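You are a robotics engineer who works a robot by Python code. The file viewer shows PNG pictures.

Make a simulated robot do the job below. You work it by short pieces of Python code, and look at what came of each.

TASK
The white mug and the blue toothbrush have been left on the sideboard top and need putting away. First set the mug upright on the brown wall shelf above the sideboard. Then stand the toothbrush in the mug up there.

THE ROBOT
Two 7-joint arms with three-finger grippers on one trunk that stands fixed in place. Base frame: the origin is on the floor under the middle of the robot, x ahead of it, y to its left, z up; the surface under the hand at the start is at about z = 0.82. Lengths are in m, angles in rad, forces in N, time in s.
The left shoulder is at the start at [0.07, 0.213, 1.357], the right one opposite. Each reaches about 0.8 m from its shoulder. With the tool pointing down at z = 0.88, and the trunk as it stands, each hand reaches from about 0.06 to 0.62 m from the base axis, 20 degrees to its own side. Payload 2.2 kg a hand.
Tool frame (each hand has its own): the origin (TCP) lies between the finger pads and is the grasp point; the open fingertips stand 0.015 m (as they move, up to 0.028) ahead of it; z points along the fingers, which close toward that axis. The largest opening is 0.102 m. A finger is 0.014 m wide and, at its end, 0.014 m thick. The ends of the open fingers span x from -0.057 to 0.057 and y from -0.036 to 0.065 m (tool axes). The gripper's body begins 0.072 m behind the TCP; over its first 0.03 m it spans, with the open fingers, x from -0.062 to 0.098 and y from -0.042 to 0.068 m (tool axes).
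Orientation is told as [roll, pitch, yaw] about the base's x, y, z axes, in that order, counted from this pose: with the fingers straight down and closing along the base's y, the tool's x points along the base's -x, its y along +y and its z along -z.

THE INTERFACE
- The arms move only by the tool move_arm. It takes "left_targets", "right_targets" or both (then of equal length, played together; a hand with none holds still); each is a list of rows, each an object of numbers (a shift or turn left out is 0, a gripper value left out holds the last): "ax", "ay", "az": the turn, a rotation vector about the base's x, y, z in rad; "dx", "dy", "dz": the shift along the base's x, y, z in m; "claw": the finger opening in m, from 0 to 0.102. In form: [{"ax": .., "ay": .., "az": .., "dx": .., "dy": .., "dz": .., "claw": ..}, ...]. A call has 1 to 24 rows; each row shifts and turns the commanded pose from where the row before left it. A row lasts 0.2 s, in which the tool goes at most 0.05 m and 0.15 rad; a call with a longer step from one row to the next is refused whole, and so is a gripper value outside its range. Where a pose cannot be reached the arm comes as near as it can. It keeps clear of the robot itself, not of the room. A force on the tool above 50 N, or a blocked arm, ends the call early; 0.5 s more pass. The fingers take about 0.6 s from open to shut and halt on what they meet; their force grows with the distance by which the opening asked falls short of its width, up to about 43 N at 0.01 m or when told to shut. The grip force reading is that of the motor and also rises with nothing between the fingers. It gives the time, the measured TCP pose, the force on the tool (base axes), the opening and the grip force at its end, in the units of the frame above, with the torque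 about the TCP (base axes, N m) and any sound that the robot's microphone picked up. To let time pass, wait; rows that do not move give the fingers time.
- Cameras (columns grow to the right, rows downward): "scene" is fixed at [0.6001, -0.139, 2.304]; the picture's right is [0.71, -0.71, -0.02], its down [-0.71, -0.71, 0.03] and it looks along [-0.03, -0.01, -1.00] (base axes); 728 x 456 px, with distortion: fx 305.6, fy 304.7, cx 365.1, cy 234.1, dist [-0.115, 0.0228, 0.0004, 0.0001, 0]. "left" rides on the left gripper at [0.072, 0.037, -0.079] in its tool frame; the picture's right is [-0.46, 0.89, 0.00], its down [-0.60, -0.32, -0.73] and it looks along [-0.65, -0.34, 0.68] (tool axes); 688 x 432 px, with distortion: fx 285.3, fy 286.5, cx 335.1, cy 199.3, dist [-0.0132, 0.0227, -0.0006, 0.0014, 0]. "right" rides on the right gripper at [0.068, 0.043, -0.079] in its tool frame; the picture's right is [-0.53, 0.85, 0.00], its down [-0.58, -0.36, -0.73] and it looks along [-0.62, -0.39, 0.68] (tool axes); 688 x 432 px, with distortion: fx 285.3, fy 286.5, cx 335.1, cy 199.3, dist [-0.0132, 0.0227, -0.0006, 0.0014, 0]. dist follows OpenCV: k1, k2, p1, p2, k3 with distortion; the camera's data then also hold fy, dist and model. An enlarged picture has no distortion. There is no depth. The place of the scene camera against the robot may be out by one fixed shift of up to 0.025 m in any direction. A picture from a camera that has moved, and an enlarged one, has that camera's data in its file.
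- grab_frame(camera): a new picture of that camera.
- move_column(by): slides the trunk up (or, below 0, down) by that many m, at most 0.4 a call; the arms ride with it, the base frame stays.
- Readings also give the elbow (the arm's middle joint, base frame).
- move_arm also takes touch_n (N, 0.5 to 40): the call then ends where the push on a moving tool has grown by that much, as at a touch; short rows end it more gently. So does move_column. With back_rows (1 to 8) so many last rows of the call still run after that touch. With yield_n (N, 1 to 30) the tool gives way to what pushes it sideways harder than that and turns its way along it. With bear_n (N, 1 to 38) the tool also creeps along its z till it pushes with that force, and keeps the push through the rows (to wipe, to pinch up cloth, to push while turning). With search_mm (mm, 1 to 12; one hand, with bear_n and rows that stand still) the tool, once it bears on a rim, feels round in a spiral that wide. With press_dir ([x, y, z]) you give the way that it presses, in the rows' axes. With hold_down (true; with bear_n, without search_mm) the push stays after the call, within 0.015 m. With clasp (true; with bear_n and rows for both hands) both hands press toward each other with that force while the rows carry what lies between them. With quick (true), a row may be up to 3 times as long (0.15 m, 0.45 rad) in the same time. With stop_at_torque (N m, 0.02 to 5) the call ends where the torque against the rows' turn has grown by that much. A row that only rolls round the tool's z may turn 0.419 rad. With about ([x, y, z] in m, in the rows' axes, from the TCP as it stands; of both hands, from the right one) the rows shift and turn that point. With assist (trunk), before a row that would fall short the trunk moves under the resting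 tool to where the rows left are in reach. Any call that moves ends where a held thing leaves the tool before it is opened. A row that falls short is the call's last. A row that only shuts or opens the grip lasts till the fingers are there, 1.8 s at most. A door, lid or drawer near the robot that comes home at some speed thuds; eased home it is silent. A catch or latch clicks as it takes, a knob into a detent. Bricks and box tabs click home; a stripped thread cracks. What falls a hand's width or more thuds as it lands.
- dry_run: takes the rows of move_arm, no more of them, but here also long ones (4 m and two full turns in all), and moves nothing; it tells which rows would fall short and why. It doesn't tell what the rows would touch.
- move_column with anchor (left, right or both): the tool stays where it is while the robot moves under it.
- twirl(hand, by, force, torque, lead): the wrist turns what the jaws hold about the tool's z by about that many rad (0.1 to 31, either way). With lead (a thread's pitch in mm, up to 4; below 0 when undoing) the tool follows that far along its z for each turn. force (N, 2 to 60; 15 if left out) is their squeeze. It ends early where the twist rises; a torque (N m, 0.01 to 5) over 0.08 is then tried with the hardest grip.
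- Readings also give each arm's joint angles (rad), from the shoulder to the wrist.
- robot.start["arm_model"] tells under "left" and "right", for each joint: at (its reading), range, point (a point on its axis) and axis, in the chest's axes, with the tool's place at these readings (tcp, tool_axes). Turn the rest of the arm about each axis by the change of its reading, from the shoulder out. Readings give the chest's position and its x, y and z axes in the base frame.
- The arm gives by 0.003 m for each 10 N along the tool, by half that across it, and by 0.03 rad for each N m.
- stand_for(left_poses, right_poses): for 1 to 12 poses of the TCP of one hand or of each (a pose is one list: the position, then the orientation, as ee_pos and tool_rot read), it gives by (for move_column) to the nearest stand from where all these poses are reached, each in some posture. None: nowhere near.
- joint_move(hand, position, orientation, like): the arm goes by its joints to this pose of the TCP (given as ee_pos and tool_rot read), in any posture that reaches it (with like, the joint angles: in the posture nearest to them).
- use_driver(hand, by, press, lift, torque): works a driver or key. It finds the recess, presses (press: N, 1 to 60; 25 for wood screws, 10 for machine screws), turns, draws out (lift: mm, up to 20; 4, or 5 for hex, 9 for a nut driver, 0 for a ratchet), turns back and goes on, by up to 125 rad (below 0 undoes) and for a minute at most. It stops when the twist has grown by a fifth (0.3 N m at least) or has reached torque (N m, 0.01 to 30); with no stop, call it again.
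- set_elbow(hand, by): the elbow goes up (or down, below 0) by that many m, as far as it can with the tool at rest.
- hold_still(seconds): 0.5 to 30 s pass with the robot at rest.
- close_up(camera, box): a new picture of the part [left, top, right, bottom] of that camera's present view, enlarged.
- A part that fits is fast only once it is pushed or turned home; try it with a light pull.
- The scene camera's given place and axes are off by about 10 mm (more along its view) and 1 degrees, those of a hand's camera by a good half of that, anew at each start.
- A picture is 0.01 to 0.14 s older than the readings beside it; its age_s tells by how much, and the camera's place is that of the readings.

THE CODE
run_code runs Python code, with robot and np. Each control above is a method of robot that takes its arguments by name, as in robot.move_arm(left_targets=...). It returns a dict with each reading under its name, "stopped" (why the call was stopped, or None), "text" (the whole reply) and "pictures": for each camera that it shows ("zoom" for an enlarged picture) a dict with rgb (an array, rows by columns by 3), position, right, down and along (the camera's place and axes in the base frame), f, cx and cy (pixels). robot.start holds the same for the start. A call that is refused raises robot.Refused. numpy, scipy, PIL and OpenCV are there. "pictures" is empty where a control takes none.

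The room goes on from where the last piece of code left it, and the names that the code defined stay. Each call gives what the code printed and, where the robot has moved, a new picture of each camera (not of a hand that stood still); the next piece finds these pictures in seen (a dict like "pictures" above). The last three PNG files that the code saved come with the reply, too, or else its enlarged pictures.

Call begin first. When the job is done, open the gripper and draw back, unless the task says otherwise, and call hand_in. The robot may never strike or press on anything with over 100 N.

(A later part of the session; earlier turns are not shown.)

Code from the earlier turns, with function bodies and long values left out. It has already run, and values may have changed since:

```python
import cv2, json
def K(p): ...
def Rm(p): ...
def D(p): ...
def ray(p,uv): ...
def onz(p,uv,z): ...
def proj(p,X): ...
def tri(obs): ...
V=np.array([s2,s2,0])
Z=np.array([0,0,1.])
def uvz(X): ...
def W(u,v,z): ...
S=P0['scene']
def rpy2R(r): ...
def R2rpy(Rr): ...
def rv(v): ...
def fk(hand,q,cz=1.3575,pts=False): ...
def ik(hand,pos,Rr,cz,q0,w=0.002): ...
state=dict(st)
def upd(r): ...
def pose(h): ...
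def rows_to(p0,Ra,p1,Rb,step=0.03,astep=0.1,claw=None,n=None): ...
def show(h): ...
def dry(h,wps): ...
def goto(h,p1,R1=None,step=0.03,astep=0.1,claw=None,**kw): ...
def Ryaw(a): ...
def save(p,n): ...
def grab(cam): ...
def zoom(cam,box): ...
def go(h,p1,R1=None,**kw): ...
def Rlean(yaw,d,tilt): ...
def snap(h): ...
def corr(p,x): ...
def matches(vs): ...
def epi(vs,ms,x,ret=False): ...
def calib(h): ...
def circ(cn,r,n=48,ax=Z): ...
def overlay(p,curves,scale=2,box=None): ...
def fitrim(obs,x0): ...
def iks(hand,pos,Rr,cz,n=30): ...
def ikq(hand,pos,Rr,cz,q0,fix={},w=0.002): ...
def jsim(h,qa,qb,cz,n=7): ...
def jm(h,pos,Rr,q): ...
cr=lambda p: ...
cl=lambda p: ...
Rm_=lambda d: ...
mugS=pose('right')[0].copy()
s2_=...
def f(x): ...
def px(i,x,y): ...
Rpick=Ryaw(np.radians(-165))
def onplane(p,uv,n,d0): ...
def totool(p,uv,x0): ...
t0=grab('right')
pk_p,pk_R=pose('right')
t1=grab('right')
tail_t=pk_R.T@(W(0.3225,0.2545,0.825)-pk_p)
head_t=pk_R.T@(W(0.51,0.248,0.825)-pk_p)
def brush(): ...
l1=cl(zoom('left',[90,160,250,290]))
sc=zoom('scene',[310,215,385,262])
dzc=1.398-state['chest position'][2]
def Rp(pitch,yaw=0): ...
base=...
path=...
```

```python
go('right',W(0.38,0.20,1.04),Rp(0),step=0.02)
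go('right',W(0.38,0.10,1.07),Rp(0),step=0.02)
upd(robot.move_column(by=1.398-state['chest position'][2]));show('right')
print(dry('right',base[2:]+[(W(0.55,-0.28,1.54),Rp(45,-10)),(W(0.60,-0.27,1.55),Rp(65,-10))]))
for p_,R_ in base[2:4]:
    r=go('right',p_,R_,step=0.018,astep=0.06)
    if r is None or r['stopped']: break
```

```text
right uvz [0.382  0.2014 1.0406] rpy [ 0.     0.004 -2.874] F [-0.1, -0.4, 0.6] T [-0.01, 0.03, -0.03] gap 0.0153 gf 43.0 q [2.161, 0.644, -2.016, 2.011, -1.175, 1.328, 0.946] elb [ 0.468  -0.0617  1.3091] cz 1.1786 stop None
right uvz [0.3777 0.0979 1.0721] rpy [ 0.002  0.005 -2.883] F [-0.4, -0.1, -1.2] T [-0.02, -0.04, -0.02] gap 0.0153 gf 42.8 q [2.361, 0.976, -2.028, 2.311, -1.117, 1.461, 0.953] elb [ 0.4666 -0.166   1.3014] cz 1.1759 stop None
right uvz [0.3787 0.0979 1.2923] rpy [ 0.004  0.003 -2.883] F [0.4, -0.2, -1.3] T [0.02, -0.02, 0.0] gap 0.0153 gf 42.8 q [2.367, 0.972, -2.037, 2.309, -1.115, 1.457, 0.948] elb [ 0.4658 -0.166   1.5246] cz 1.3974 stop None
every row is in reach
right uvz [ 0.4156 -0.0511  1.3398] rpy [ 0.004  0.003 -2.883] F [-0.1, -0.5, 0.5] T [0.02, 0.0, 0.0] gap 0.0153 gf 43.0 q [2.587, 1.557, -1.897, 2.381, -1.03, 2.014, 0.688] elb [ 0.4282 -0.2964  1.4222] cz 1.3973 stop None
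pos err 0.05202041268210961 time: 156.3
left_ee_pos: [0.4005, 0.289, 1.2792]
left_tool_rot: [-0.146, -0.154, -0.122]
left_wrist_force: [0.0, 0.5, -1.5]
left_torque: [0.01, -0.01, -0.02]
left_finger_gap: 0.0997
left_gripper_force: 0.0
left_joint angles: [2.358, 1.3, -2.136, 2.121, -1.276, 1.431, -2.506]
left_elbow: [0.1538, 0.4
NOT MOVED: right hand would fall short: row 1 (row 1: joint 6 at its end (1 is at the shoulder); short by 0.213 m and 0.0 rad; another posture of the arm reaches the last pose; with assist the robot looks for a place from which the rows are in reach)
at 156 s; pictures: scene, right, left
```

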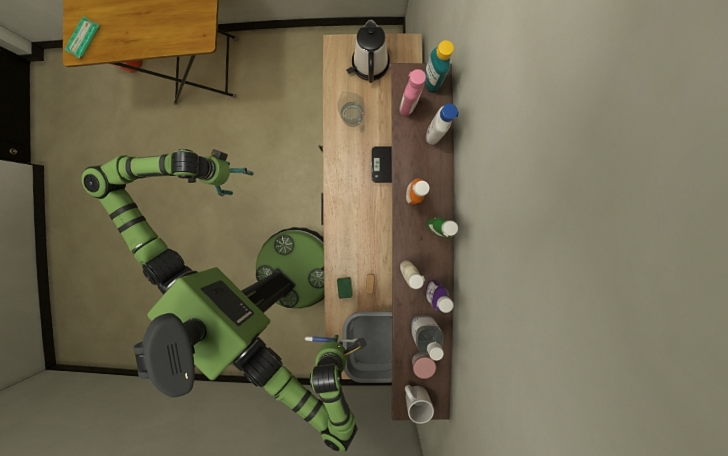

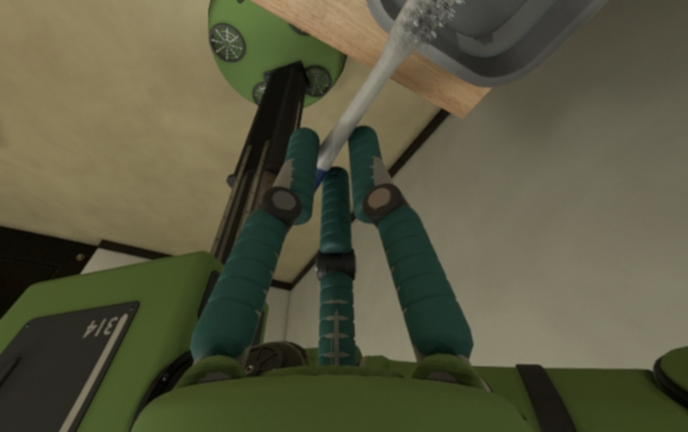

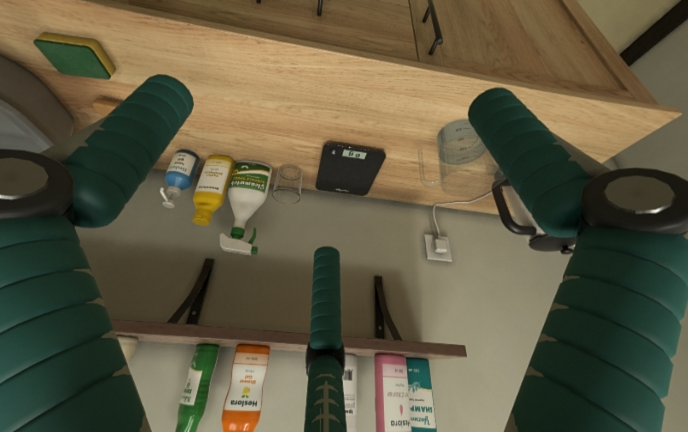

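```python
qR=np.array(state['right_joint angles']);cz=state['chest position'][2]
pC=W(0.43,-0.10,1.36)
qC,e=ikq('right',pC,Rp(0),cz,[1.2,1.9,-0.6,2.35,-1.0,1.9,0.4],{0:1.2});print(qC,e)
jsim('right',qR,qC,cz)
for s_ in np.linspace(0,1,5):
    p,T,P=fk('right',qR+(qC-qR)*s_,cz,True);t_=p+T@tail_t;a_,b_=P[1],P[3];k_=np.clip((t_-a_)@(b_-a_)/np.sum((b_-a_)**2),0,1);print(uvz(t_),np.linalg.norm(t_-a_-k_*(b_-a_)))
```

```text
[ 1.1969  1.8044 -0.5025  2.3029 -0.9945  2.0071  0.4149] 0.00015328409764791642
  0.0 tcp [ 0.4159 -0.0511  1.3389] wrist [ 0.4149 -0.0515  1.5524] elb [ 0.4304 -0.2971  1.4191] tilt 0
  0.17 tcp [ 0.4168 -0.0549  1.3369] wrist [ 0.4227 -0.0615  1.5503] elb [ 0.4255 -0.3036  1.4097] tilt 2
  0.33 tcp [ 0.4187 -0.062   1.3365] wrist [ 0.429  -0.0731  1.5495] elb [ 0.4176 -0.3123  1.4047] tilt 4
  0.5 tcp [ 0.4213 -0.0717  1.3383] wrist [ 0.4331 -0.0845  1.5511] elb [ 0.4076 -0.3221  1.4052] tilt 5
  0.67 tcp [ 0.4243 -0.0824  1.3426] wrist [ 0.4346 -0.0941  1.5556] elb [ 0.3971 -0.3312  1.4116] tilt 4
  0.83 tcp [ 0.4272 -0.0925  1.3499] wrist [ 0.4335 -0.0999  1.5632] elb [ 0.3872 -0.3383  1.4239] tilt 3
  1.0 tcp [ 0.43   -0.1001  1.3599] wrist [ 0.4301 -0.1001  1.5734] elb [ 0.3794 -0.3416  1.4414] tilt 0
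[ 0.3103 -0.0433  1.3161] 0.14302200245201344
[ 0.3111 -0.0507  1.3186] 0.13812314561240183
[ 0.3146 -0.063   1.3222] 0.13350515691680326
[ 0.3194 -0.0781  1.3282] 0.1291945658349697
[ 0.3243 -0.0927  1.3375] 0.125214972868191
at 156 s; pictures: none, as the robot has not moved
```

```python
pC=W(0.43,-0.10,1.345)
qC,e=ikq('right',pC,Rp(0),cz,[1.2,1.9,-0.6,2.35,-1.0,1.9,0.4],{0:1.2});print(qC,e)
r=jm('right',pC,Rp(0),qC)
rest=[(W(0.47,-0.24,1.42),Rp(0)),(W(0.49,-0.27,1.50),Rp(20,-10)),(W(0.55,-0.28,1.54),Rp(45,-10)),(W(0.60,-0.27,1.55),Rp(65,-10))]
t=dry('right',rest+[(W(0.68,-0.26,1.53),Rp(65,-10)),(W(0.68,-0.26,1.42),Rp(65,-10))]);print(t)
if 'every row' in t:
    for p_,R_ in rest:
        r=go('right',p_,R_,step=0.018,astep=0.06)
        if r is None or r['stopped'] or np.linalg.norm(pose('right')[0]-p_)>0.01: break
```

```text
[ 1.2     1.8518 -0.573   2.3376 -1.0249  1.9372  0.3794] 2.7092050617575493e-06
right uvz [ 0.4297 -0.1005  1.3445] rpy [ 0.003  0.    -2.88 ] F [1.6, -0.1, 0.2] T [0.02, 0.01, 0.01] gap 0.0148 gf 42.9 q [1.196, 1.859, -0.578, 2.346, -1.028, 1.925, 0.379] elb [ 0.3659 -0.3522  1.4476] cz 1.4006 stop None
every row is in reach
right uvz [ 0.4699 -0.2392  1.4177] rpy [ 0.003  0.    -2.882] F [-0.1, 0.4, -0.8] T [0.02, 0.01, -0.02] gap 0.0148 gf 43.2 q [1.028, 2.344, -0.611, 1.916, -1.005, 1.915, -0.403] elb [ 0.2507 -0.3753  1.5236] cz 1.4012 stop None
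right uvz [ 0.4903 -0.2686  1.504 ] rpy [ 0.303  0.174 -3.021] F [0.1, 0.1, 0.0] T [-0.02, 0.0, 0.02] gap 0.0148 gf 43.0 q [1.011, 2.443, -0.414, 1.803, -1.127, 1.864, -0.377] elb [ 0.2195 -0.3687  1.5429] cz 1.4012 stop None
pos err 0.004262722091760484 time: 164.1
left_ee_pos: [0.4005, 0.2891, 1.2793]
left_tool_rot: [-0.146, -0.154, -0.122]
left_wrist_force: [0.8, 0.1, 0.5]
left_torque: [0.01, 0.02, 0.05]
left_finger_gap: 0.0997
left_gripper_force: 0.0
left_joint angles: [2.351, 1.304, -2.14, 2.124, -1.285, 1.422, -2.505]
left_elbow: [0.1528, 0.49
right uvz [ 0.5486 -0.2809  1.538 ] rpy [ 0.711  0.363 -2.916] F [0.1, -0.4, -0.3] T [0.0, 0.02, -0.01] gap 0.0155 gf 42.5 q [1.141, 2.381, -0.403, 1.899, -1.461, 1.632, -0.356] elb [ 0.226  -0.3831  1.5112] cz 1.3995 stop None
right uvz [ 0.6001 -0.2708  1.5505] rpy [ 1.073  0.471 -2.778] F [0.5, 0.3, -0.2] T [0.03, -0.02, 0.03] gap 0.0148 gf 43.3 q [1.302, 2.274, -0.546, 2.066, -1.852, 1.426, -0.227] elb [ 0.2488 -0.3925  1.4745] cz 1.4029 stop None
at 168 s; pictures: scene, right
```

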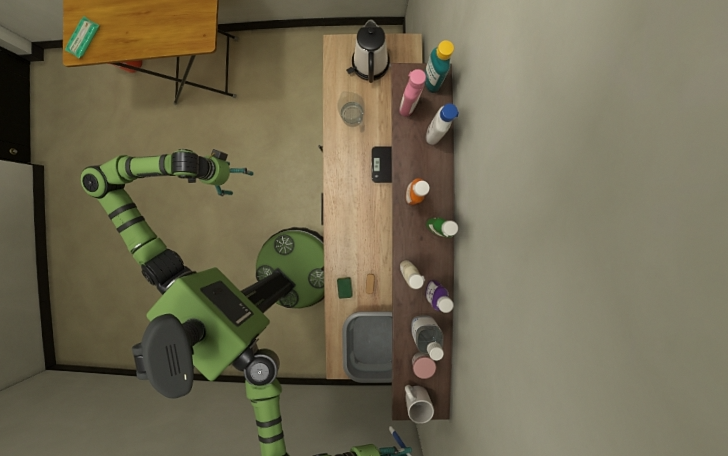

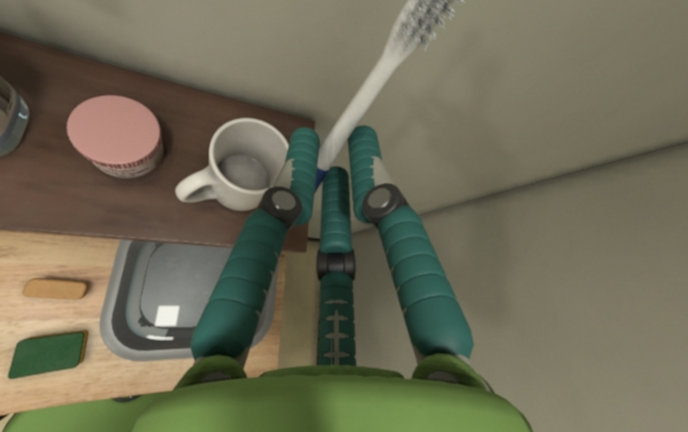

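```python
v1=cr(snap('right'))
rimS,e=fitrim([(v1,[(209,155),(250,118),(250,192),(222,128),(218,180),(280,130)]),(cr(s2_),[(354.5,214),(445.5,212),(399,243),(401,184)]),],np.r_[mugS,.04]);print(uvz(rimS[:3]),rimS[3],e,uvz(mugS))
o1=overlay(v1,[circ(mugS,.04),brush()],3,[160,0,470,260])
sc=zoom('scene',[365,375,465,456]);o2=overlay(sc,[circ(mugS,.04),brush()],2)
save({'rgb':o1},'a.png');save({'rgb':o2},'b.png')
print([uvz(x) for x in brush()[::11]])
```

```text
[ 0.6859 -0.2565  1.3759] 0.04231944926409547 0.0034328865959234664 [ 0.6791 -0.2557  1.383 ]
[array([ 0.5771, -0.2591,  1.4452]), array([ 0.6542, -0.2799,  1.615 ])]
at 169 s; pictures: scene, a.png, b.png
```

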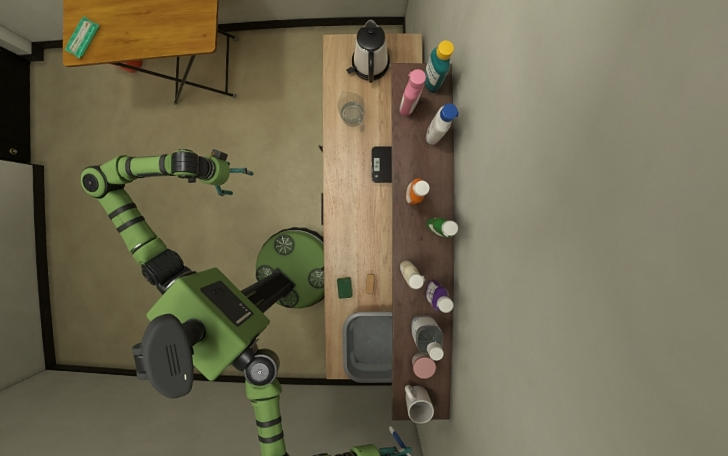

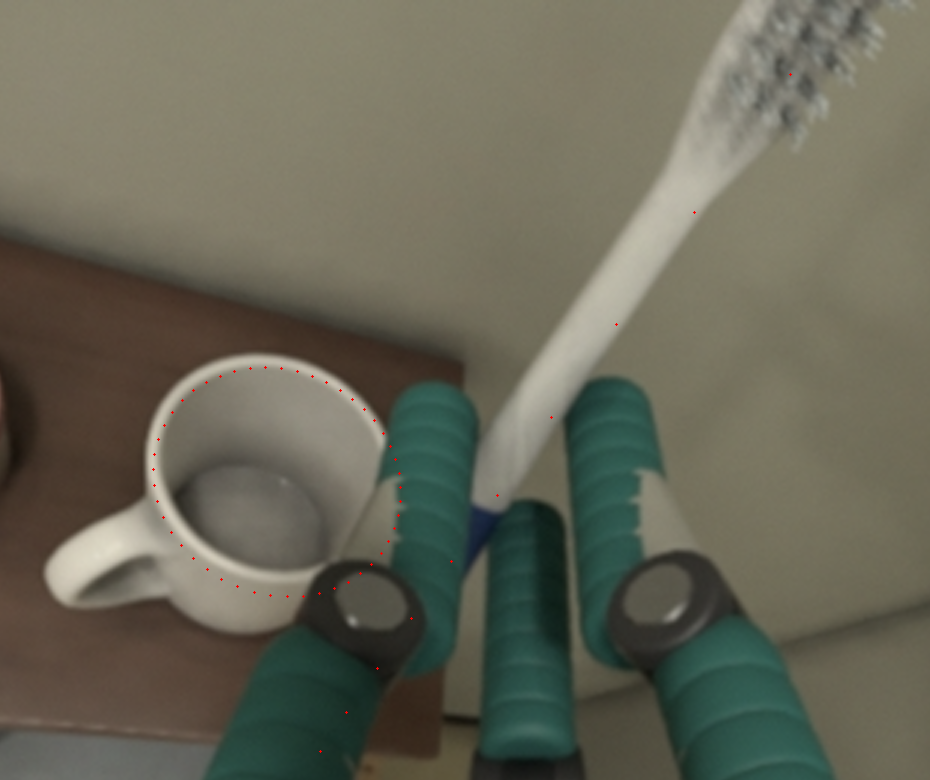

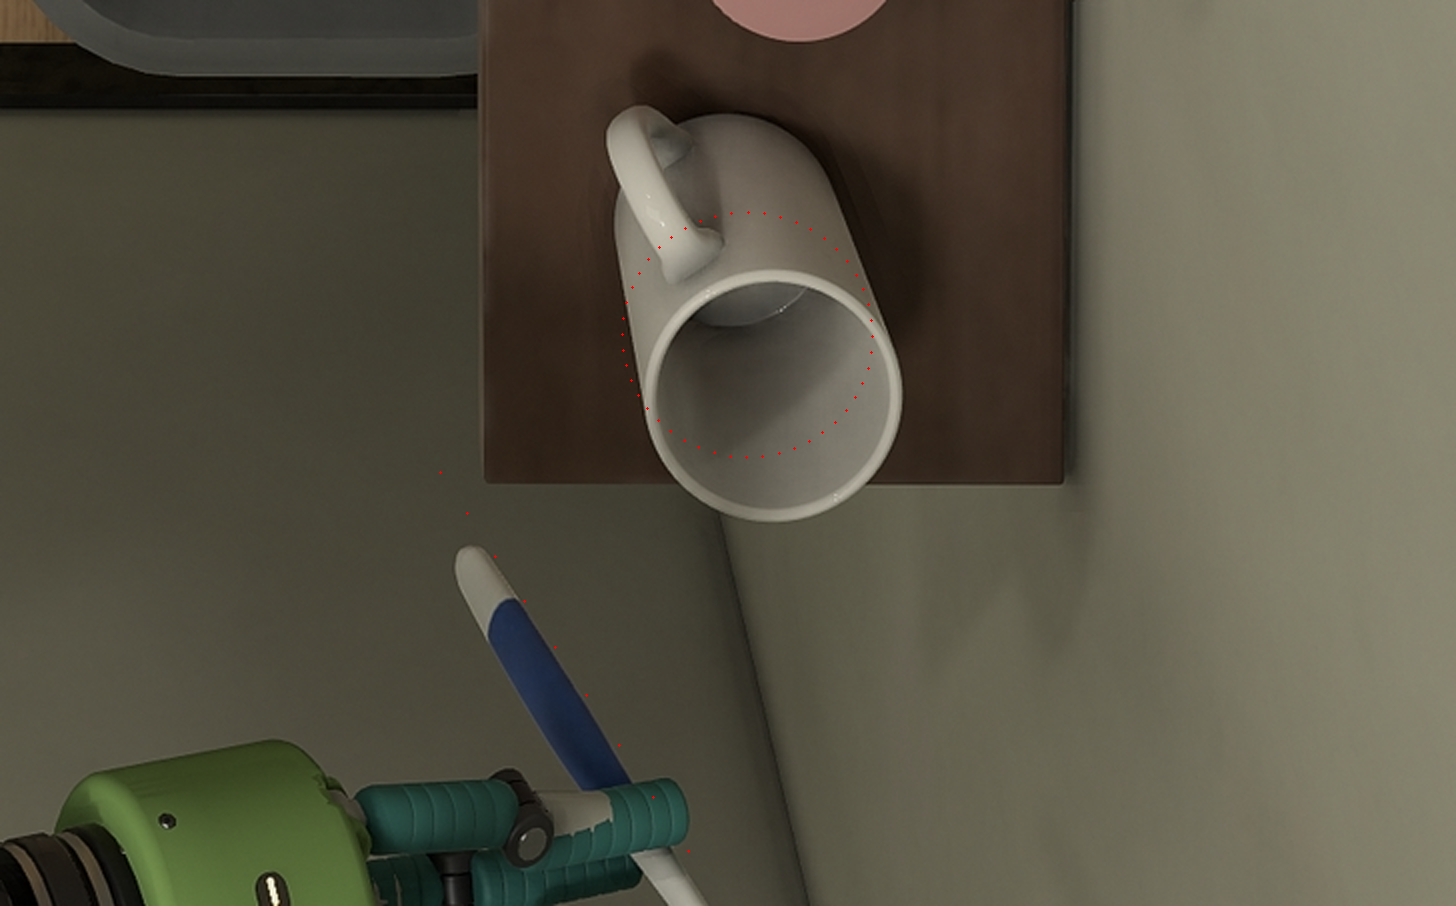

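```python
mc=W(0.681,-0.255,1.383)
def dmug(X):
    r_=np.linalg.norm((X-mc)[:2]);dr=max(0,0.036-r_,r_-0.04);dz=max(0,X[2]-1.383);return np.hypot(dr,dz)
def clear(p,Rr,gap):
    out=[]
    for a_ in (90,210,330):
        e_=np.array([np.cos(np.radians(a_)),np.sin(np.radians(a_)),0]);r_=gap/2
        for s_ in np.linspace(0,1,8):
            out.append(dmug(p+Rr@(e_*(r_+.007)+Z*(-.02+.041*s_)))-.007)
            out.append(dmug(p+Rr@(e_*((r_+.014)*(1-s_)+.0367*s_)+Z*(-.025-.045*s_)))-.010)
    for a_ in np.linspace(0,2*np.pi,24): out.append(dmug(p+Rr@np.array([.047*np.cos(a_),.047*np.sin(a_),-.072])))
    br=min(dmug(p+Rr@(tail_t+(head_t-tail_t)*s_))-.0065 for s_ in np.linspace(0.02,.6,30))
    return round(min(out),4),round(br,4)
for pitch in (75,70,65,60):
  Rr=Rp(pitch,-10);fw=Rr[:,2].copy();fw[2]=0;fw/=np.linalg.norm(fw)
  for off in (-.02,-.012):
    for tz in (1.298,1.305,1.312):
        T_=mc+fw*off;T_[2]=tz;p=T_-Rr@tail_t
        print(pitch,off,tz,uvz(p),clear(p,Rr,.015),clear(p,Rr,.03)[0],clear(p,Rr,.04)[0])
```

```text
75 -0.02 1.298 [ 0.6657 -0.2598  1.4059] (np.float64(0.0033), np.float64(0.0105)) 0.0004 -0.0044
75 -0.02 1.305 [ 0.6657 -0.2598  1.4129] (np.float64(0.0096), np.float64(0.0105)) 0.0057 0.0025
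75 -0.02 1.312 [ 0.6657 -0.2598  1.4199] (np.float64(0.0163), np.float64(0.0105)) 0.0116 0.0088
75 -0.012 1.298 [ 0.6735 -0.2611  1.4059] (np.float64(0.0014), np.float64(0.0176)) -0.0041 -0.0048
75 -0.012 1.305 [ 0.6735 -0.2611  1.4129] (np.float64(0.0084), np.float64(0.0185)) 0.0025 -0.0005
75 -0.012 1.312 [ 0.6735 -0.2611  1.4199] (np.float64(0.0154), np.float64(0.0185)) 0.0093 0.0058
70 -0.02 1.298 [ 0.6749 -0.2614  1.405 ] (np.float64(0.003), np.float64(0.0108)) -0.0025 -0.0038
70 -0.02 1.305 [ 0.6749 -0.2614  1.412 ] (np.float64(0.01), np.float64(0.0108)) 0.0043 0.0013
70 -0.02 1.312 [ 0.6749 -0.2614  1.419 ] (np.float64(0.017), np.float64(0.0108)) 0.0112 0.0078
70 -0.012 1.298 [ 0.6828 -0.2628  1.405 ] (np.float64(0.0035), np.float64(0.0094)) -0.0031 -0.0071
70 -0.012 1.305 [ 0.6828 -0.2628  1.412 ] (np.float64(0.0089), np.float64(0.0118)) 0.0039 -0.0001
70 -0.012 1.312 [ 0.6828 -0.2628  1.419 ] (np.float64(0.014), np.float64(0.0142)) 0.0088 0.0055
65 -0.02 1.298 [ 0.684  -0.263   1.4033] (np.float64(0.0046), np.float64(0.0082)) -0.0019 -0.0059
65 -0.02 1.305 [ 0.684  -0.263   1.4103] (np.float64(0.0075), np.float64(0.0111)) 0.0051 0.0011
65 -0.02 1.312 [ 0.684  -0.263   1.4173] (np.float64(0.0119), np.float64(0.0111)) 0.0076 0.0049
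65 -0.012 1.298 [ 0.6919 -0.2644  1.4033] (np.float64(-0.0009), np.float64(0.001)) -0.0007 -0.0051
65 -0.012 1.305 [ 0.6919 -0.2644  1.4103] (np.float64(0.0023), np.float64(0.004)) -0.0006 -0.001
65 -0.012 1.312 [ 0.6919 -0.2644  1.4173] (np.float64(0.0083), np.float64(0.007)) 0.0033 0.0004
60 -0.02 1.298 [ 0.693  -0.2646  1.4007] (np.float64(-0.0003), np.float64(-0.0006)) 0.0003 -0.0046
60 -0.02 1.305 [ 0.693  -0.2646  1.4077] (np.float64(0.0005), np.float64(0.0031)) 0.0003 0.0001
60 -0.02 1.312 [ 0.693  -0.2646  1.4147] (np.float64(0.0054), np.float64(0.0064)) 0.0017 0.0002
60 -0.012 1.298 [ 0.7009 -0.266   1.4007] (np.float64(-0.007), np.float64(-0.0065)) -0.0063 -0.0059
60 -0.012 1.305 [ 0.7009 -0.266   1.4077] (np.float64(-0.0036), np.float64(-0.0036)) -0.0063 -0.0059
60 -0.012 1.312 [ 0.7009 -0.266   1.4147] (np.float64(0.0034), np.float64(-0.0004)) -0.0022 -0.0055
at 169 s; pictures: none, as the robot has not moved
```

```python
RI=Rp(70,-10);fw=RI[:,2].copy();fw[2]=0;fw/=np.linalg.norm(fw)
def tcp_for(off,tz):
    T_=mc+fw*off;T_[2]=tz;return T_-RI@tail_t
print(dry('right',[(tcp_for(-.006,1.43),RI),(tcp_for(-.008,1.37),RI),(tcp_for(-.018,1.308),RI)]))
go('right',tcp_for(-.006,1.43),RI,step=0.012,astep=0.04)
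go('right',tcp_for(-.006,1.395),RI,step=0.008)
save({'rgb':overlay(cr(grab('right')),[circ(mc,.04),brush()],3,[180,0,490,300])},'a.png')
save(zoom('scene',[365,375,465,456]),'b.png')
```

```text
every row is in reach
right uvz [ 0.689  -0.2636  1.5379] rpy [ 1.173  0.492 -2.725] F [1.0, -0.6, -0.8] T [0.0, 0.01, 0.0] gap 0.0148 gf 42.2 q [1.223, 2.117, -0.668, 1.922, -2.094, 1.236, -0.178] elb [ 0.3021 -0.3782  1.4721] cz 1.4029 stop None
right uvz [ 0.6893 -0.2633  1.5007] rpy [ 1.175  0.492 -2.724] F [-0.5, 0.1, -0.2] T [0.02, 0.0, 0.03] gap 0.0148 gf 42.5 q [1.281, 2.164, -0.829, 2.004, -2.159, 1.155, -0.091] elb [ 0.2877 -0.3816  1.4617] cz 1.4029 stop None
at 172 s; pictures: scene, right, a.png, b.png
```

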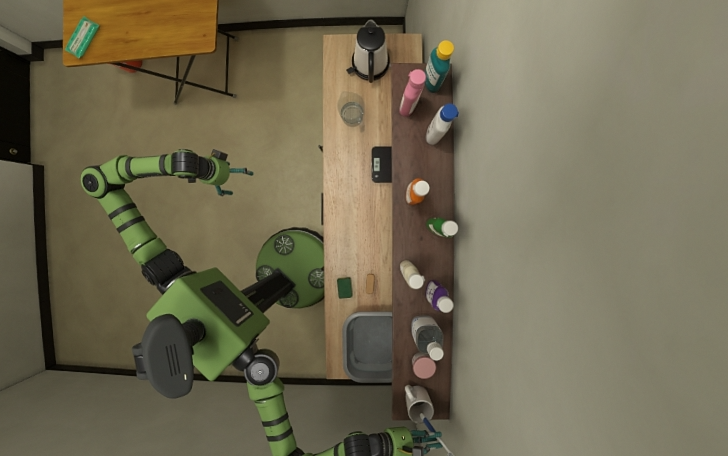

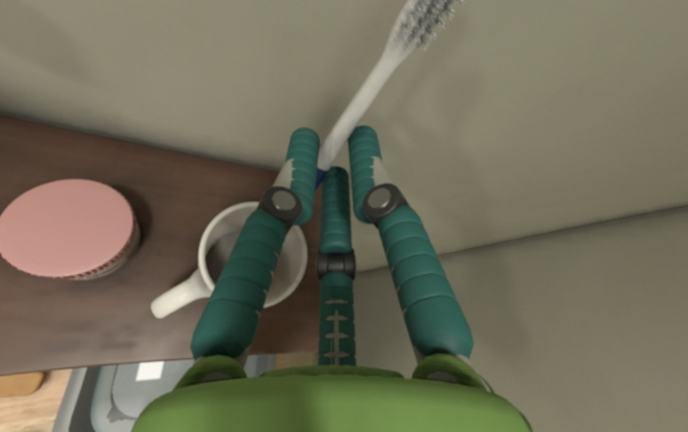

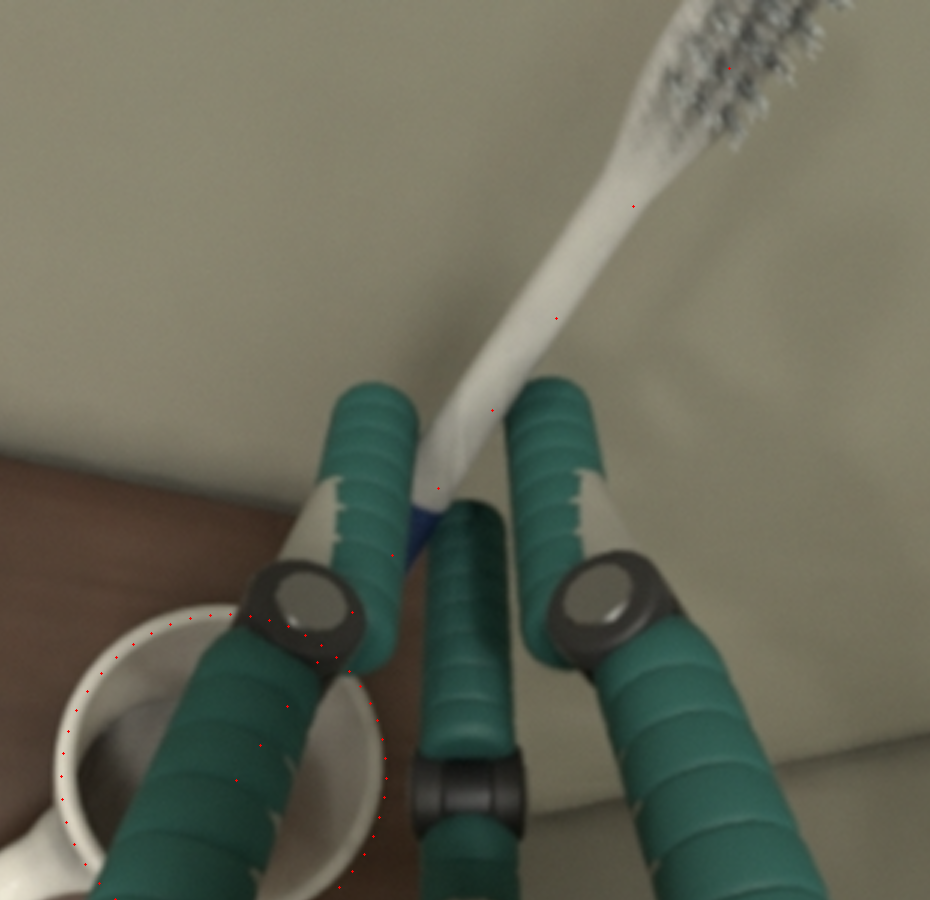

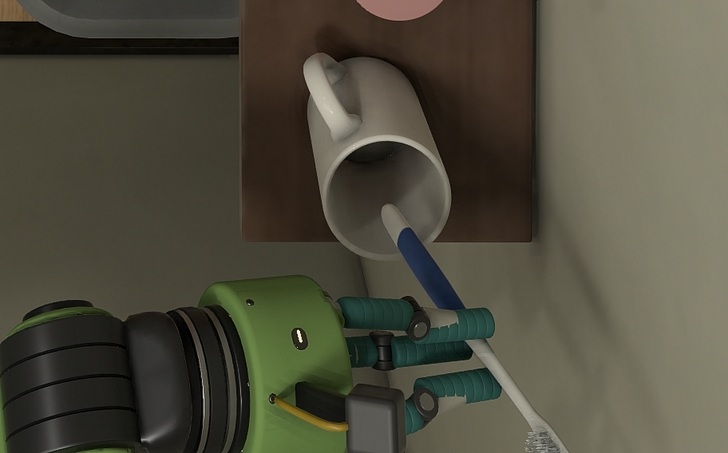

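```python
r=go('right',tcp_for(-.010,1.35),RI,step=0.005,touch_n=2)
if r is not None and not r['stopped']:
    r=go('right',tcp_for(-.017,1.310),RI,step=0.003,touch_n=1.5)
print(upd(robot.hold_still(seconds=0.6))['right_mean force']);print([uvz(x) for x in brush()[::11]])
save(zoom('scene',[365,375,465,456]),'b.png')
```

```text
right uvz [ 0.6851 -0.2633  1.4555] rpy [ 1.178  0.484 -2.722] F [0.6, -0.4, -0.5] T [0.03, 0.02, -0.02] gap 0.0148 gf 42.2 q [1.328, 2.222, -1.012, 2.103, -2.272, 1.077, 0.024] elb [ 0.2714 -0.391   1.457 ] cz 1.4029 stop None
right uvz [ 0.6795 -0.2615  1.4171] rpy [ 1.169  0.488 -2.732] F [0.8, -0.4, -0.2] T [-0.01, -0.01, 0.01] gap 0.0148 gf 42.9 q [1.36, 2.251, -1.14, 2.173, -2.372, 1.044, 0.126] elb [ 0.2614 -0.3948  1.4445] cz 1.3976 stop None
[0.29, 0.03, -0.36]
[array([ 0.6653, -0.2514,  1.31  ]), array([ 0.7281, -0.269 ,  1.4859])]
at 178 s; pictures: scene, right, b.png
```

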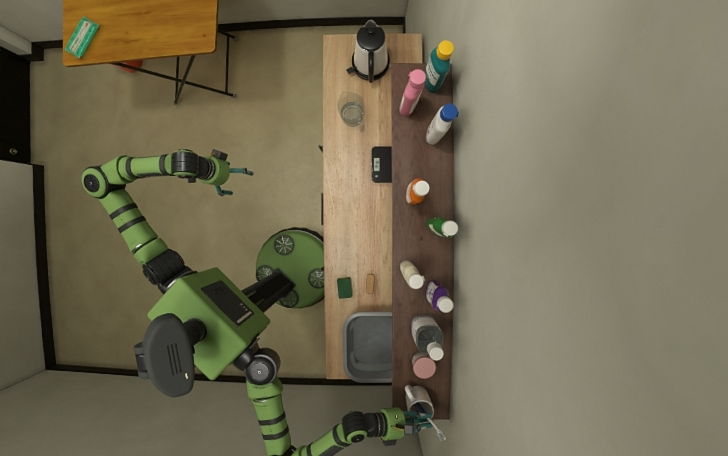

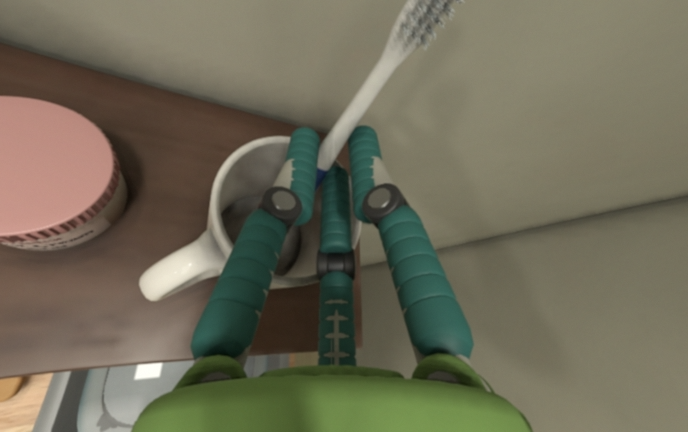

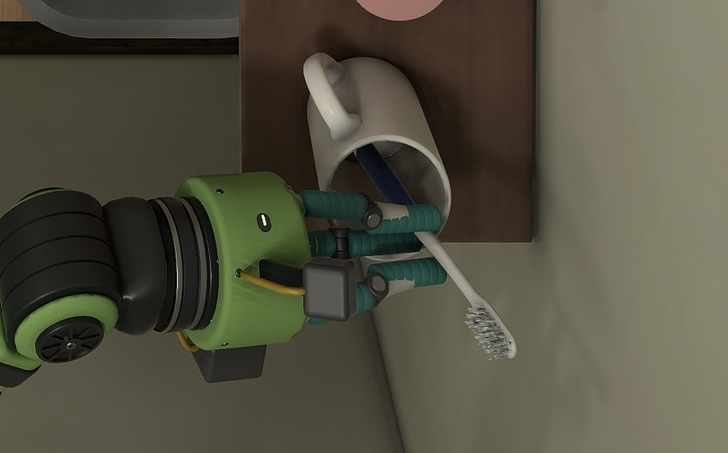

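```python
r=go('right',tcp_for(-.019,1.306),RI,step=0.001,touch_n=1.5)
r=upd(robot.move_arm(right_targets=[{'claw':0.013},{'claw':0.017},{'claw':0.021},{'claw':0.025},{'claw':0.029},{},{},{}]));show('right');print(r['text'][-400:])
upd(robot.hold_still(seconds=1.0))
save(zoom('scene',[365,375,465,456]),'b.png')
```

```text
right uvz [ 0.675  -0.2618  1.4143] rpy [ 1.167  0.488 -2.731] F [0.1, -0.7, 0.0] T [-0.01, -0.02, 0.0] gap 0.0148 gf 42.8 q [1.365, 2.264, -1.154, 2.192, -2.381, 1.04, 0.136] elb [ 0.2607 -0.3956  1.4455] cz 1.3976 stop None
right uvz [ 0.6748 -0.2618  1.4145] rpy [ 1.167  0.488 -2.731] F [-0.7, -0.9, 0.4] T [-0.03, 0.0, 0.02] gap 0.0269 gf 0.1 q [1.365, 2.264, -1.152, 2.192, -2.381, 1.04, 0.136] elb [ 0.2602 -0.396   1.4429] cz 1.3976 stop None
orque: [-0.03, 0.0, 0.02]
right_finger_gap: 0.0269
right_gripper_force: 0.1
right_joint angles: [1.365, 2.264, -1.152, 2.192, -2.381, 1.04, 0.136]
right_elbow: [-0.096, -0.464, 1.4429]
right joints allow a turn about the tool's z of: [3.665, -3.84]
trunk travel left (down, up): [-0.937, 0.003]
chest position: [-0.0002, 0.0005, 1.3976]
chest axes: [[1.0, 0.0, 0.0], [0.0, 1.0, 0.0], [0.0, 0.0, 1.0]]
at 183 s; pictures: scene, right, b.png
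```

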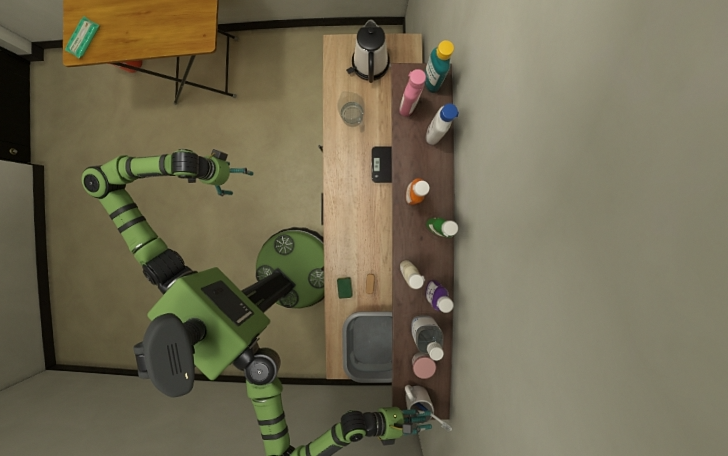

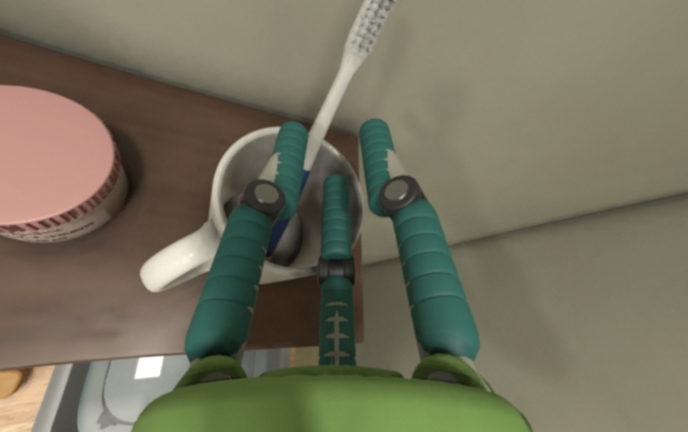

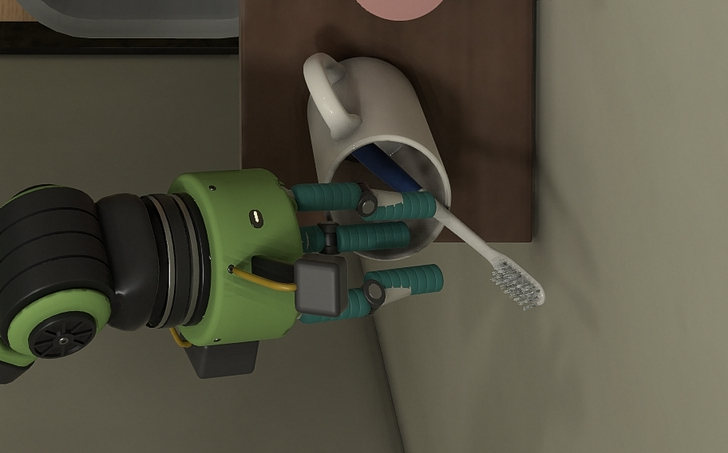

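```python
p=pose('right')[0]
r=go('right',p-fw*0.03+Z*0.035,RI,step=0.005,touch_n=2)
if r is not None and not r['stopped']:
    go('right',W(0.57,-0.27,1.52),Rp(50,-10),step=0.015,astep=0.05)
    upd(robot.move_arm(right_targets=[{'claw':0.06},{'claw':0.1},{},{}]))
    go('right',W(0.50,-0.25,1.50),Rp(35,10),step=0.015,astep=0.05)
    upd(robot.hold_still(seconds=3))
    save(zoom('scene',[365,350,470,456]),'a.png')
    uv=proj(cr(grab('right')),mc)[0];print(uv)
    save(zoom('right',[max(0,uv[0]-140),max(0,uv[1]-120),min(688,uv[0]+140),min(432,uv[1]+80)]),'b.png')
    fin=grab('scene')
    d=cv2.absdiff(cv2.GaussianBlur(fin['rgb'],(3,3),0),cv2.GaussianBlur(S['rgb'],(3,3),0))
    save({'rgb':cv2.resize(np.hstack([S['rgb'][:,300:480],fin['rgb'][:,300:480],np.clip(d[:,300:480].astype(int)*3,0,255).astype(np.uint8)]),None,fx=2,fy=2,interpolation=cv2.INTER_CUBIC)},'c.png')
```

```text
right uvz [ 0.6434 -0.2566  1.4485] rpy [ 1.18   0.49  -2.728] F [-0.7, 0.0, -0.2] T [-0.04, -0.03, 0.0] gap 0.0269 gf 0.1 q [1.358, 2.323, -1.011, 2.262, -2.258, 1.115, 0.091] elb [ 0.2396 -0.3957  1.4531] cz 1.3976 stop None
right uvz [ 0.5732 -0.2697  1.5198] rpy [ 0.801  0.396 -2.887] F [0.4, -0.5, 0.3] T [0.0, 0.01, 0.01] gap 0.0269 gf 0.0 q [1.208, 2.33, -0.489, 2.0, -1.595, 1.55, -0.276] elb [ 0.2358 -0.388   1.492 ] cz 1.3982 stop None
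right uvz [ 0.4977 -0.2512  1.4997] rpy [ 0.543  0.289 -2.623] F [-1.4, 0.2, -1.8] T [-0.02, 0.01, 0.03] gap 0.0976 gf 0.0 q [1.306, 2.358, -0.442, 1.962, -1.218, 1.761, -0.604] elb [ 0.2193 -0.3922  1.4781] cz 1.3982 stop None
[427.1255 -42.9245]
at 195 s; pictures: scene, right, a.png, b.png, c.png
```

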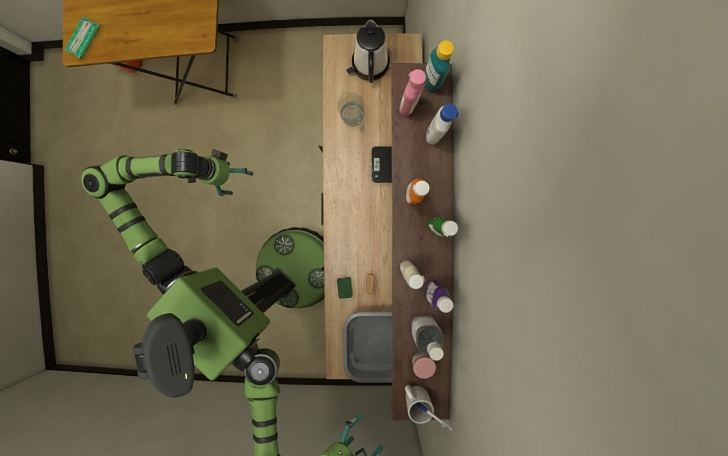

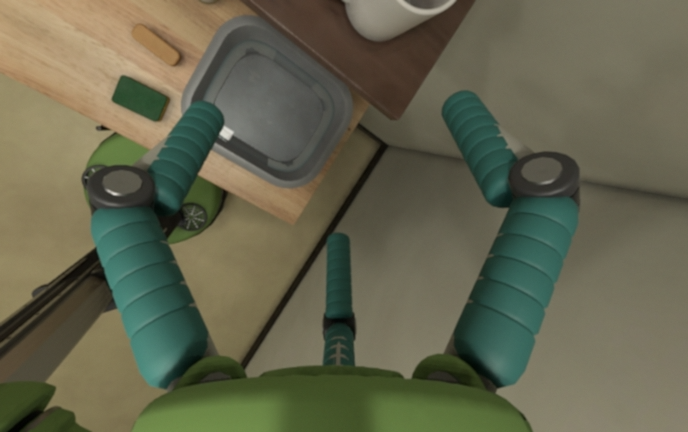

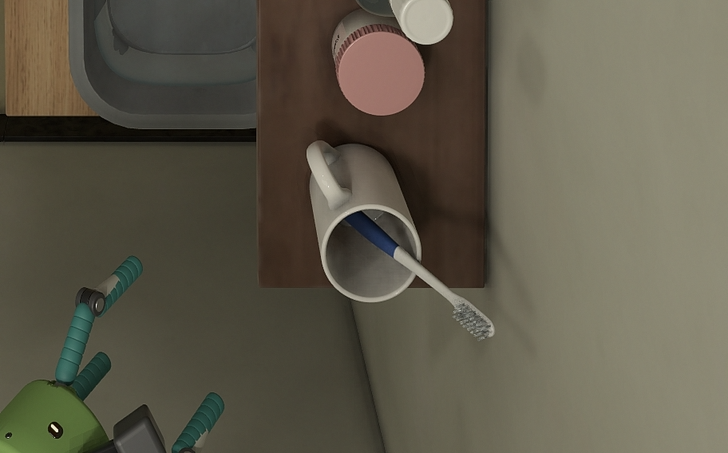

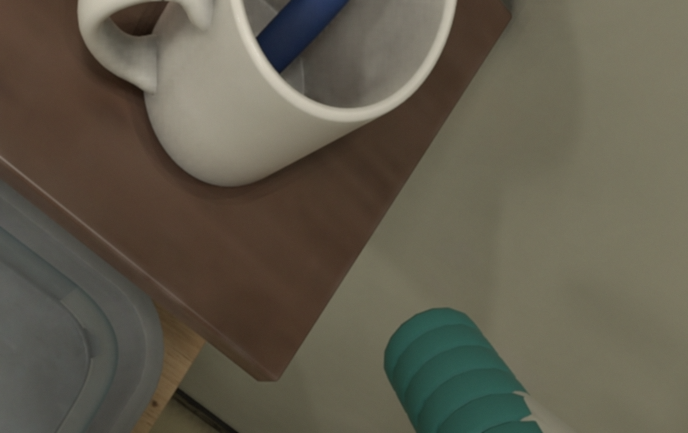

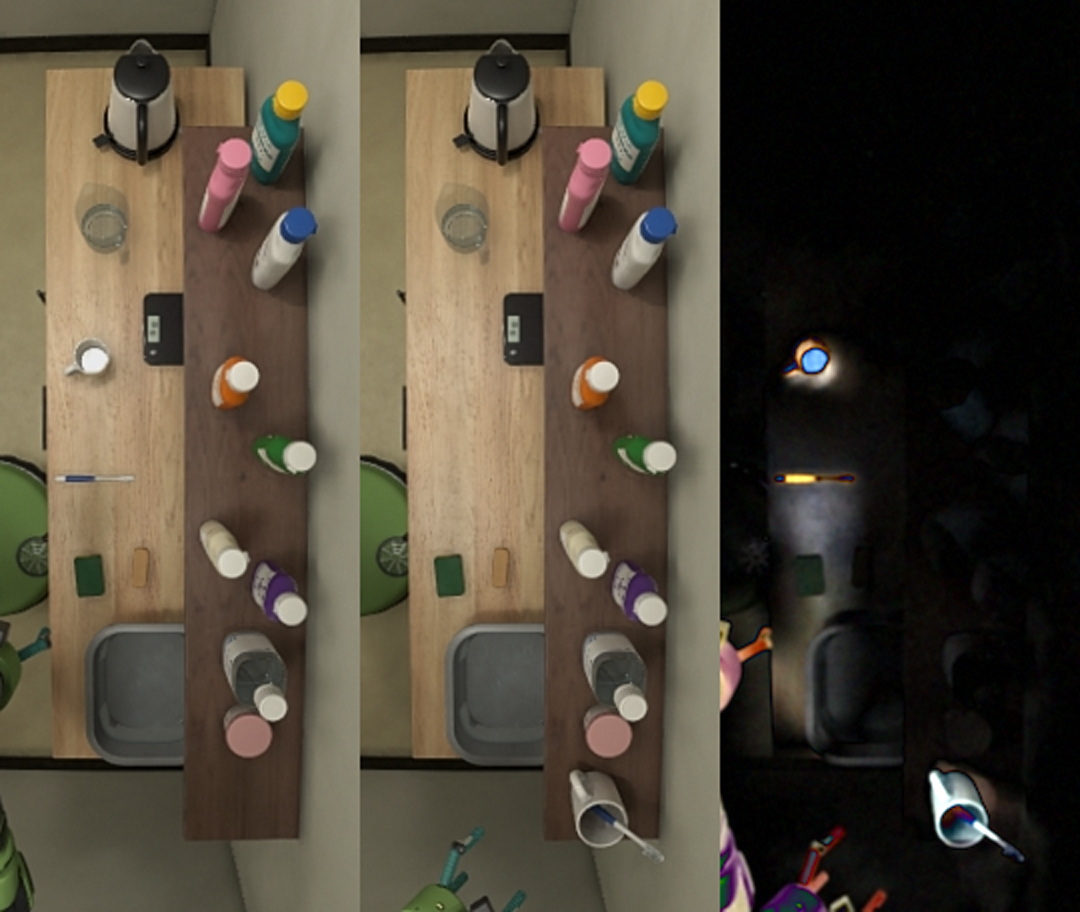

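Request:
hand_in()

```text
Handed in.
```

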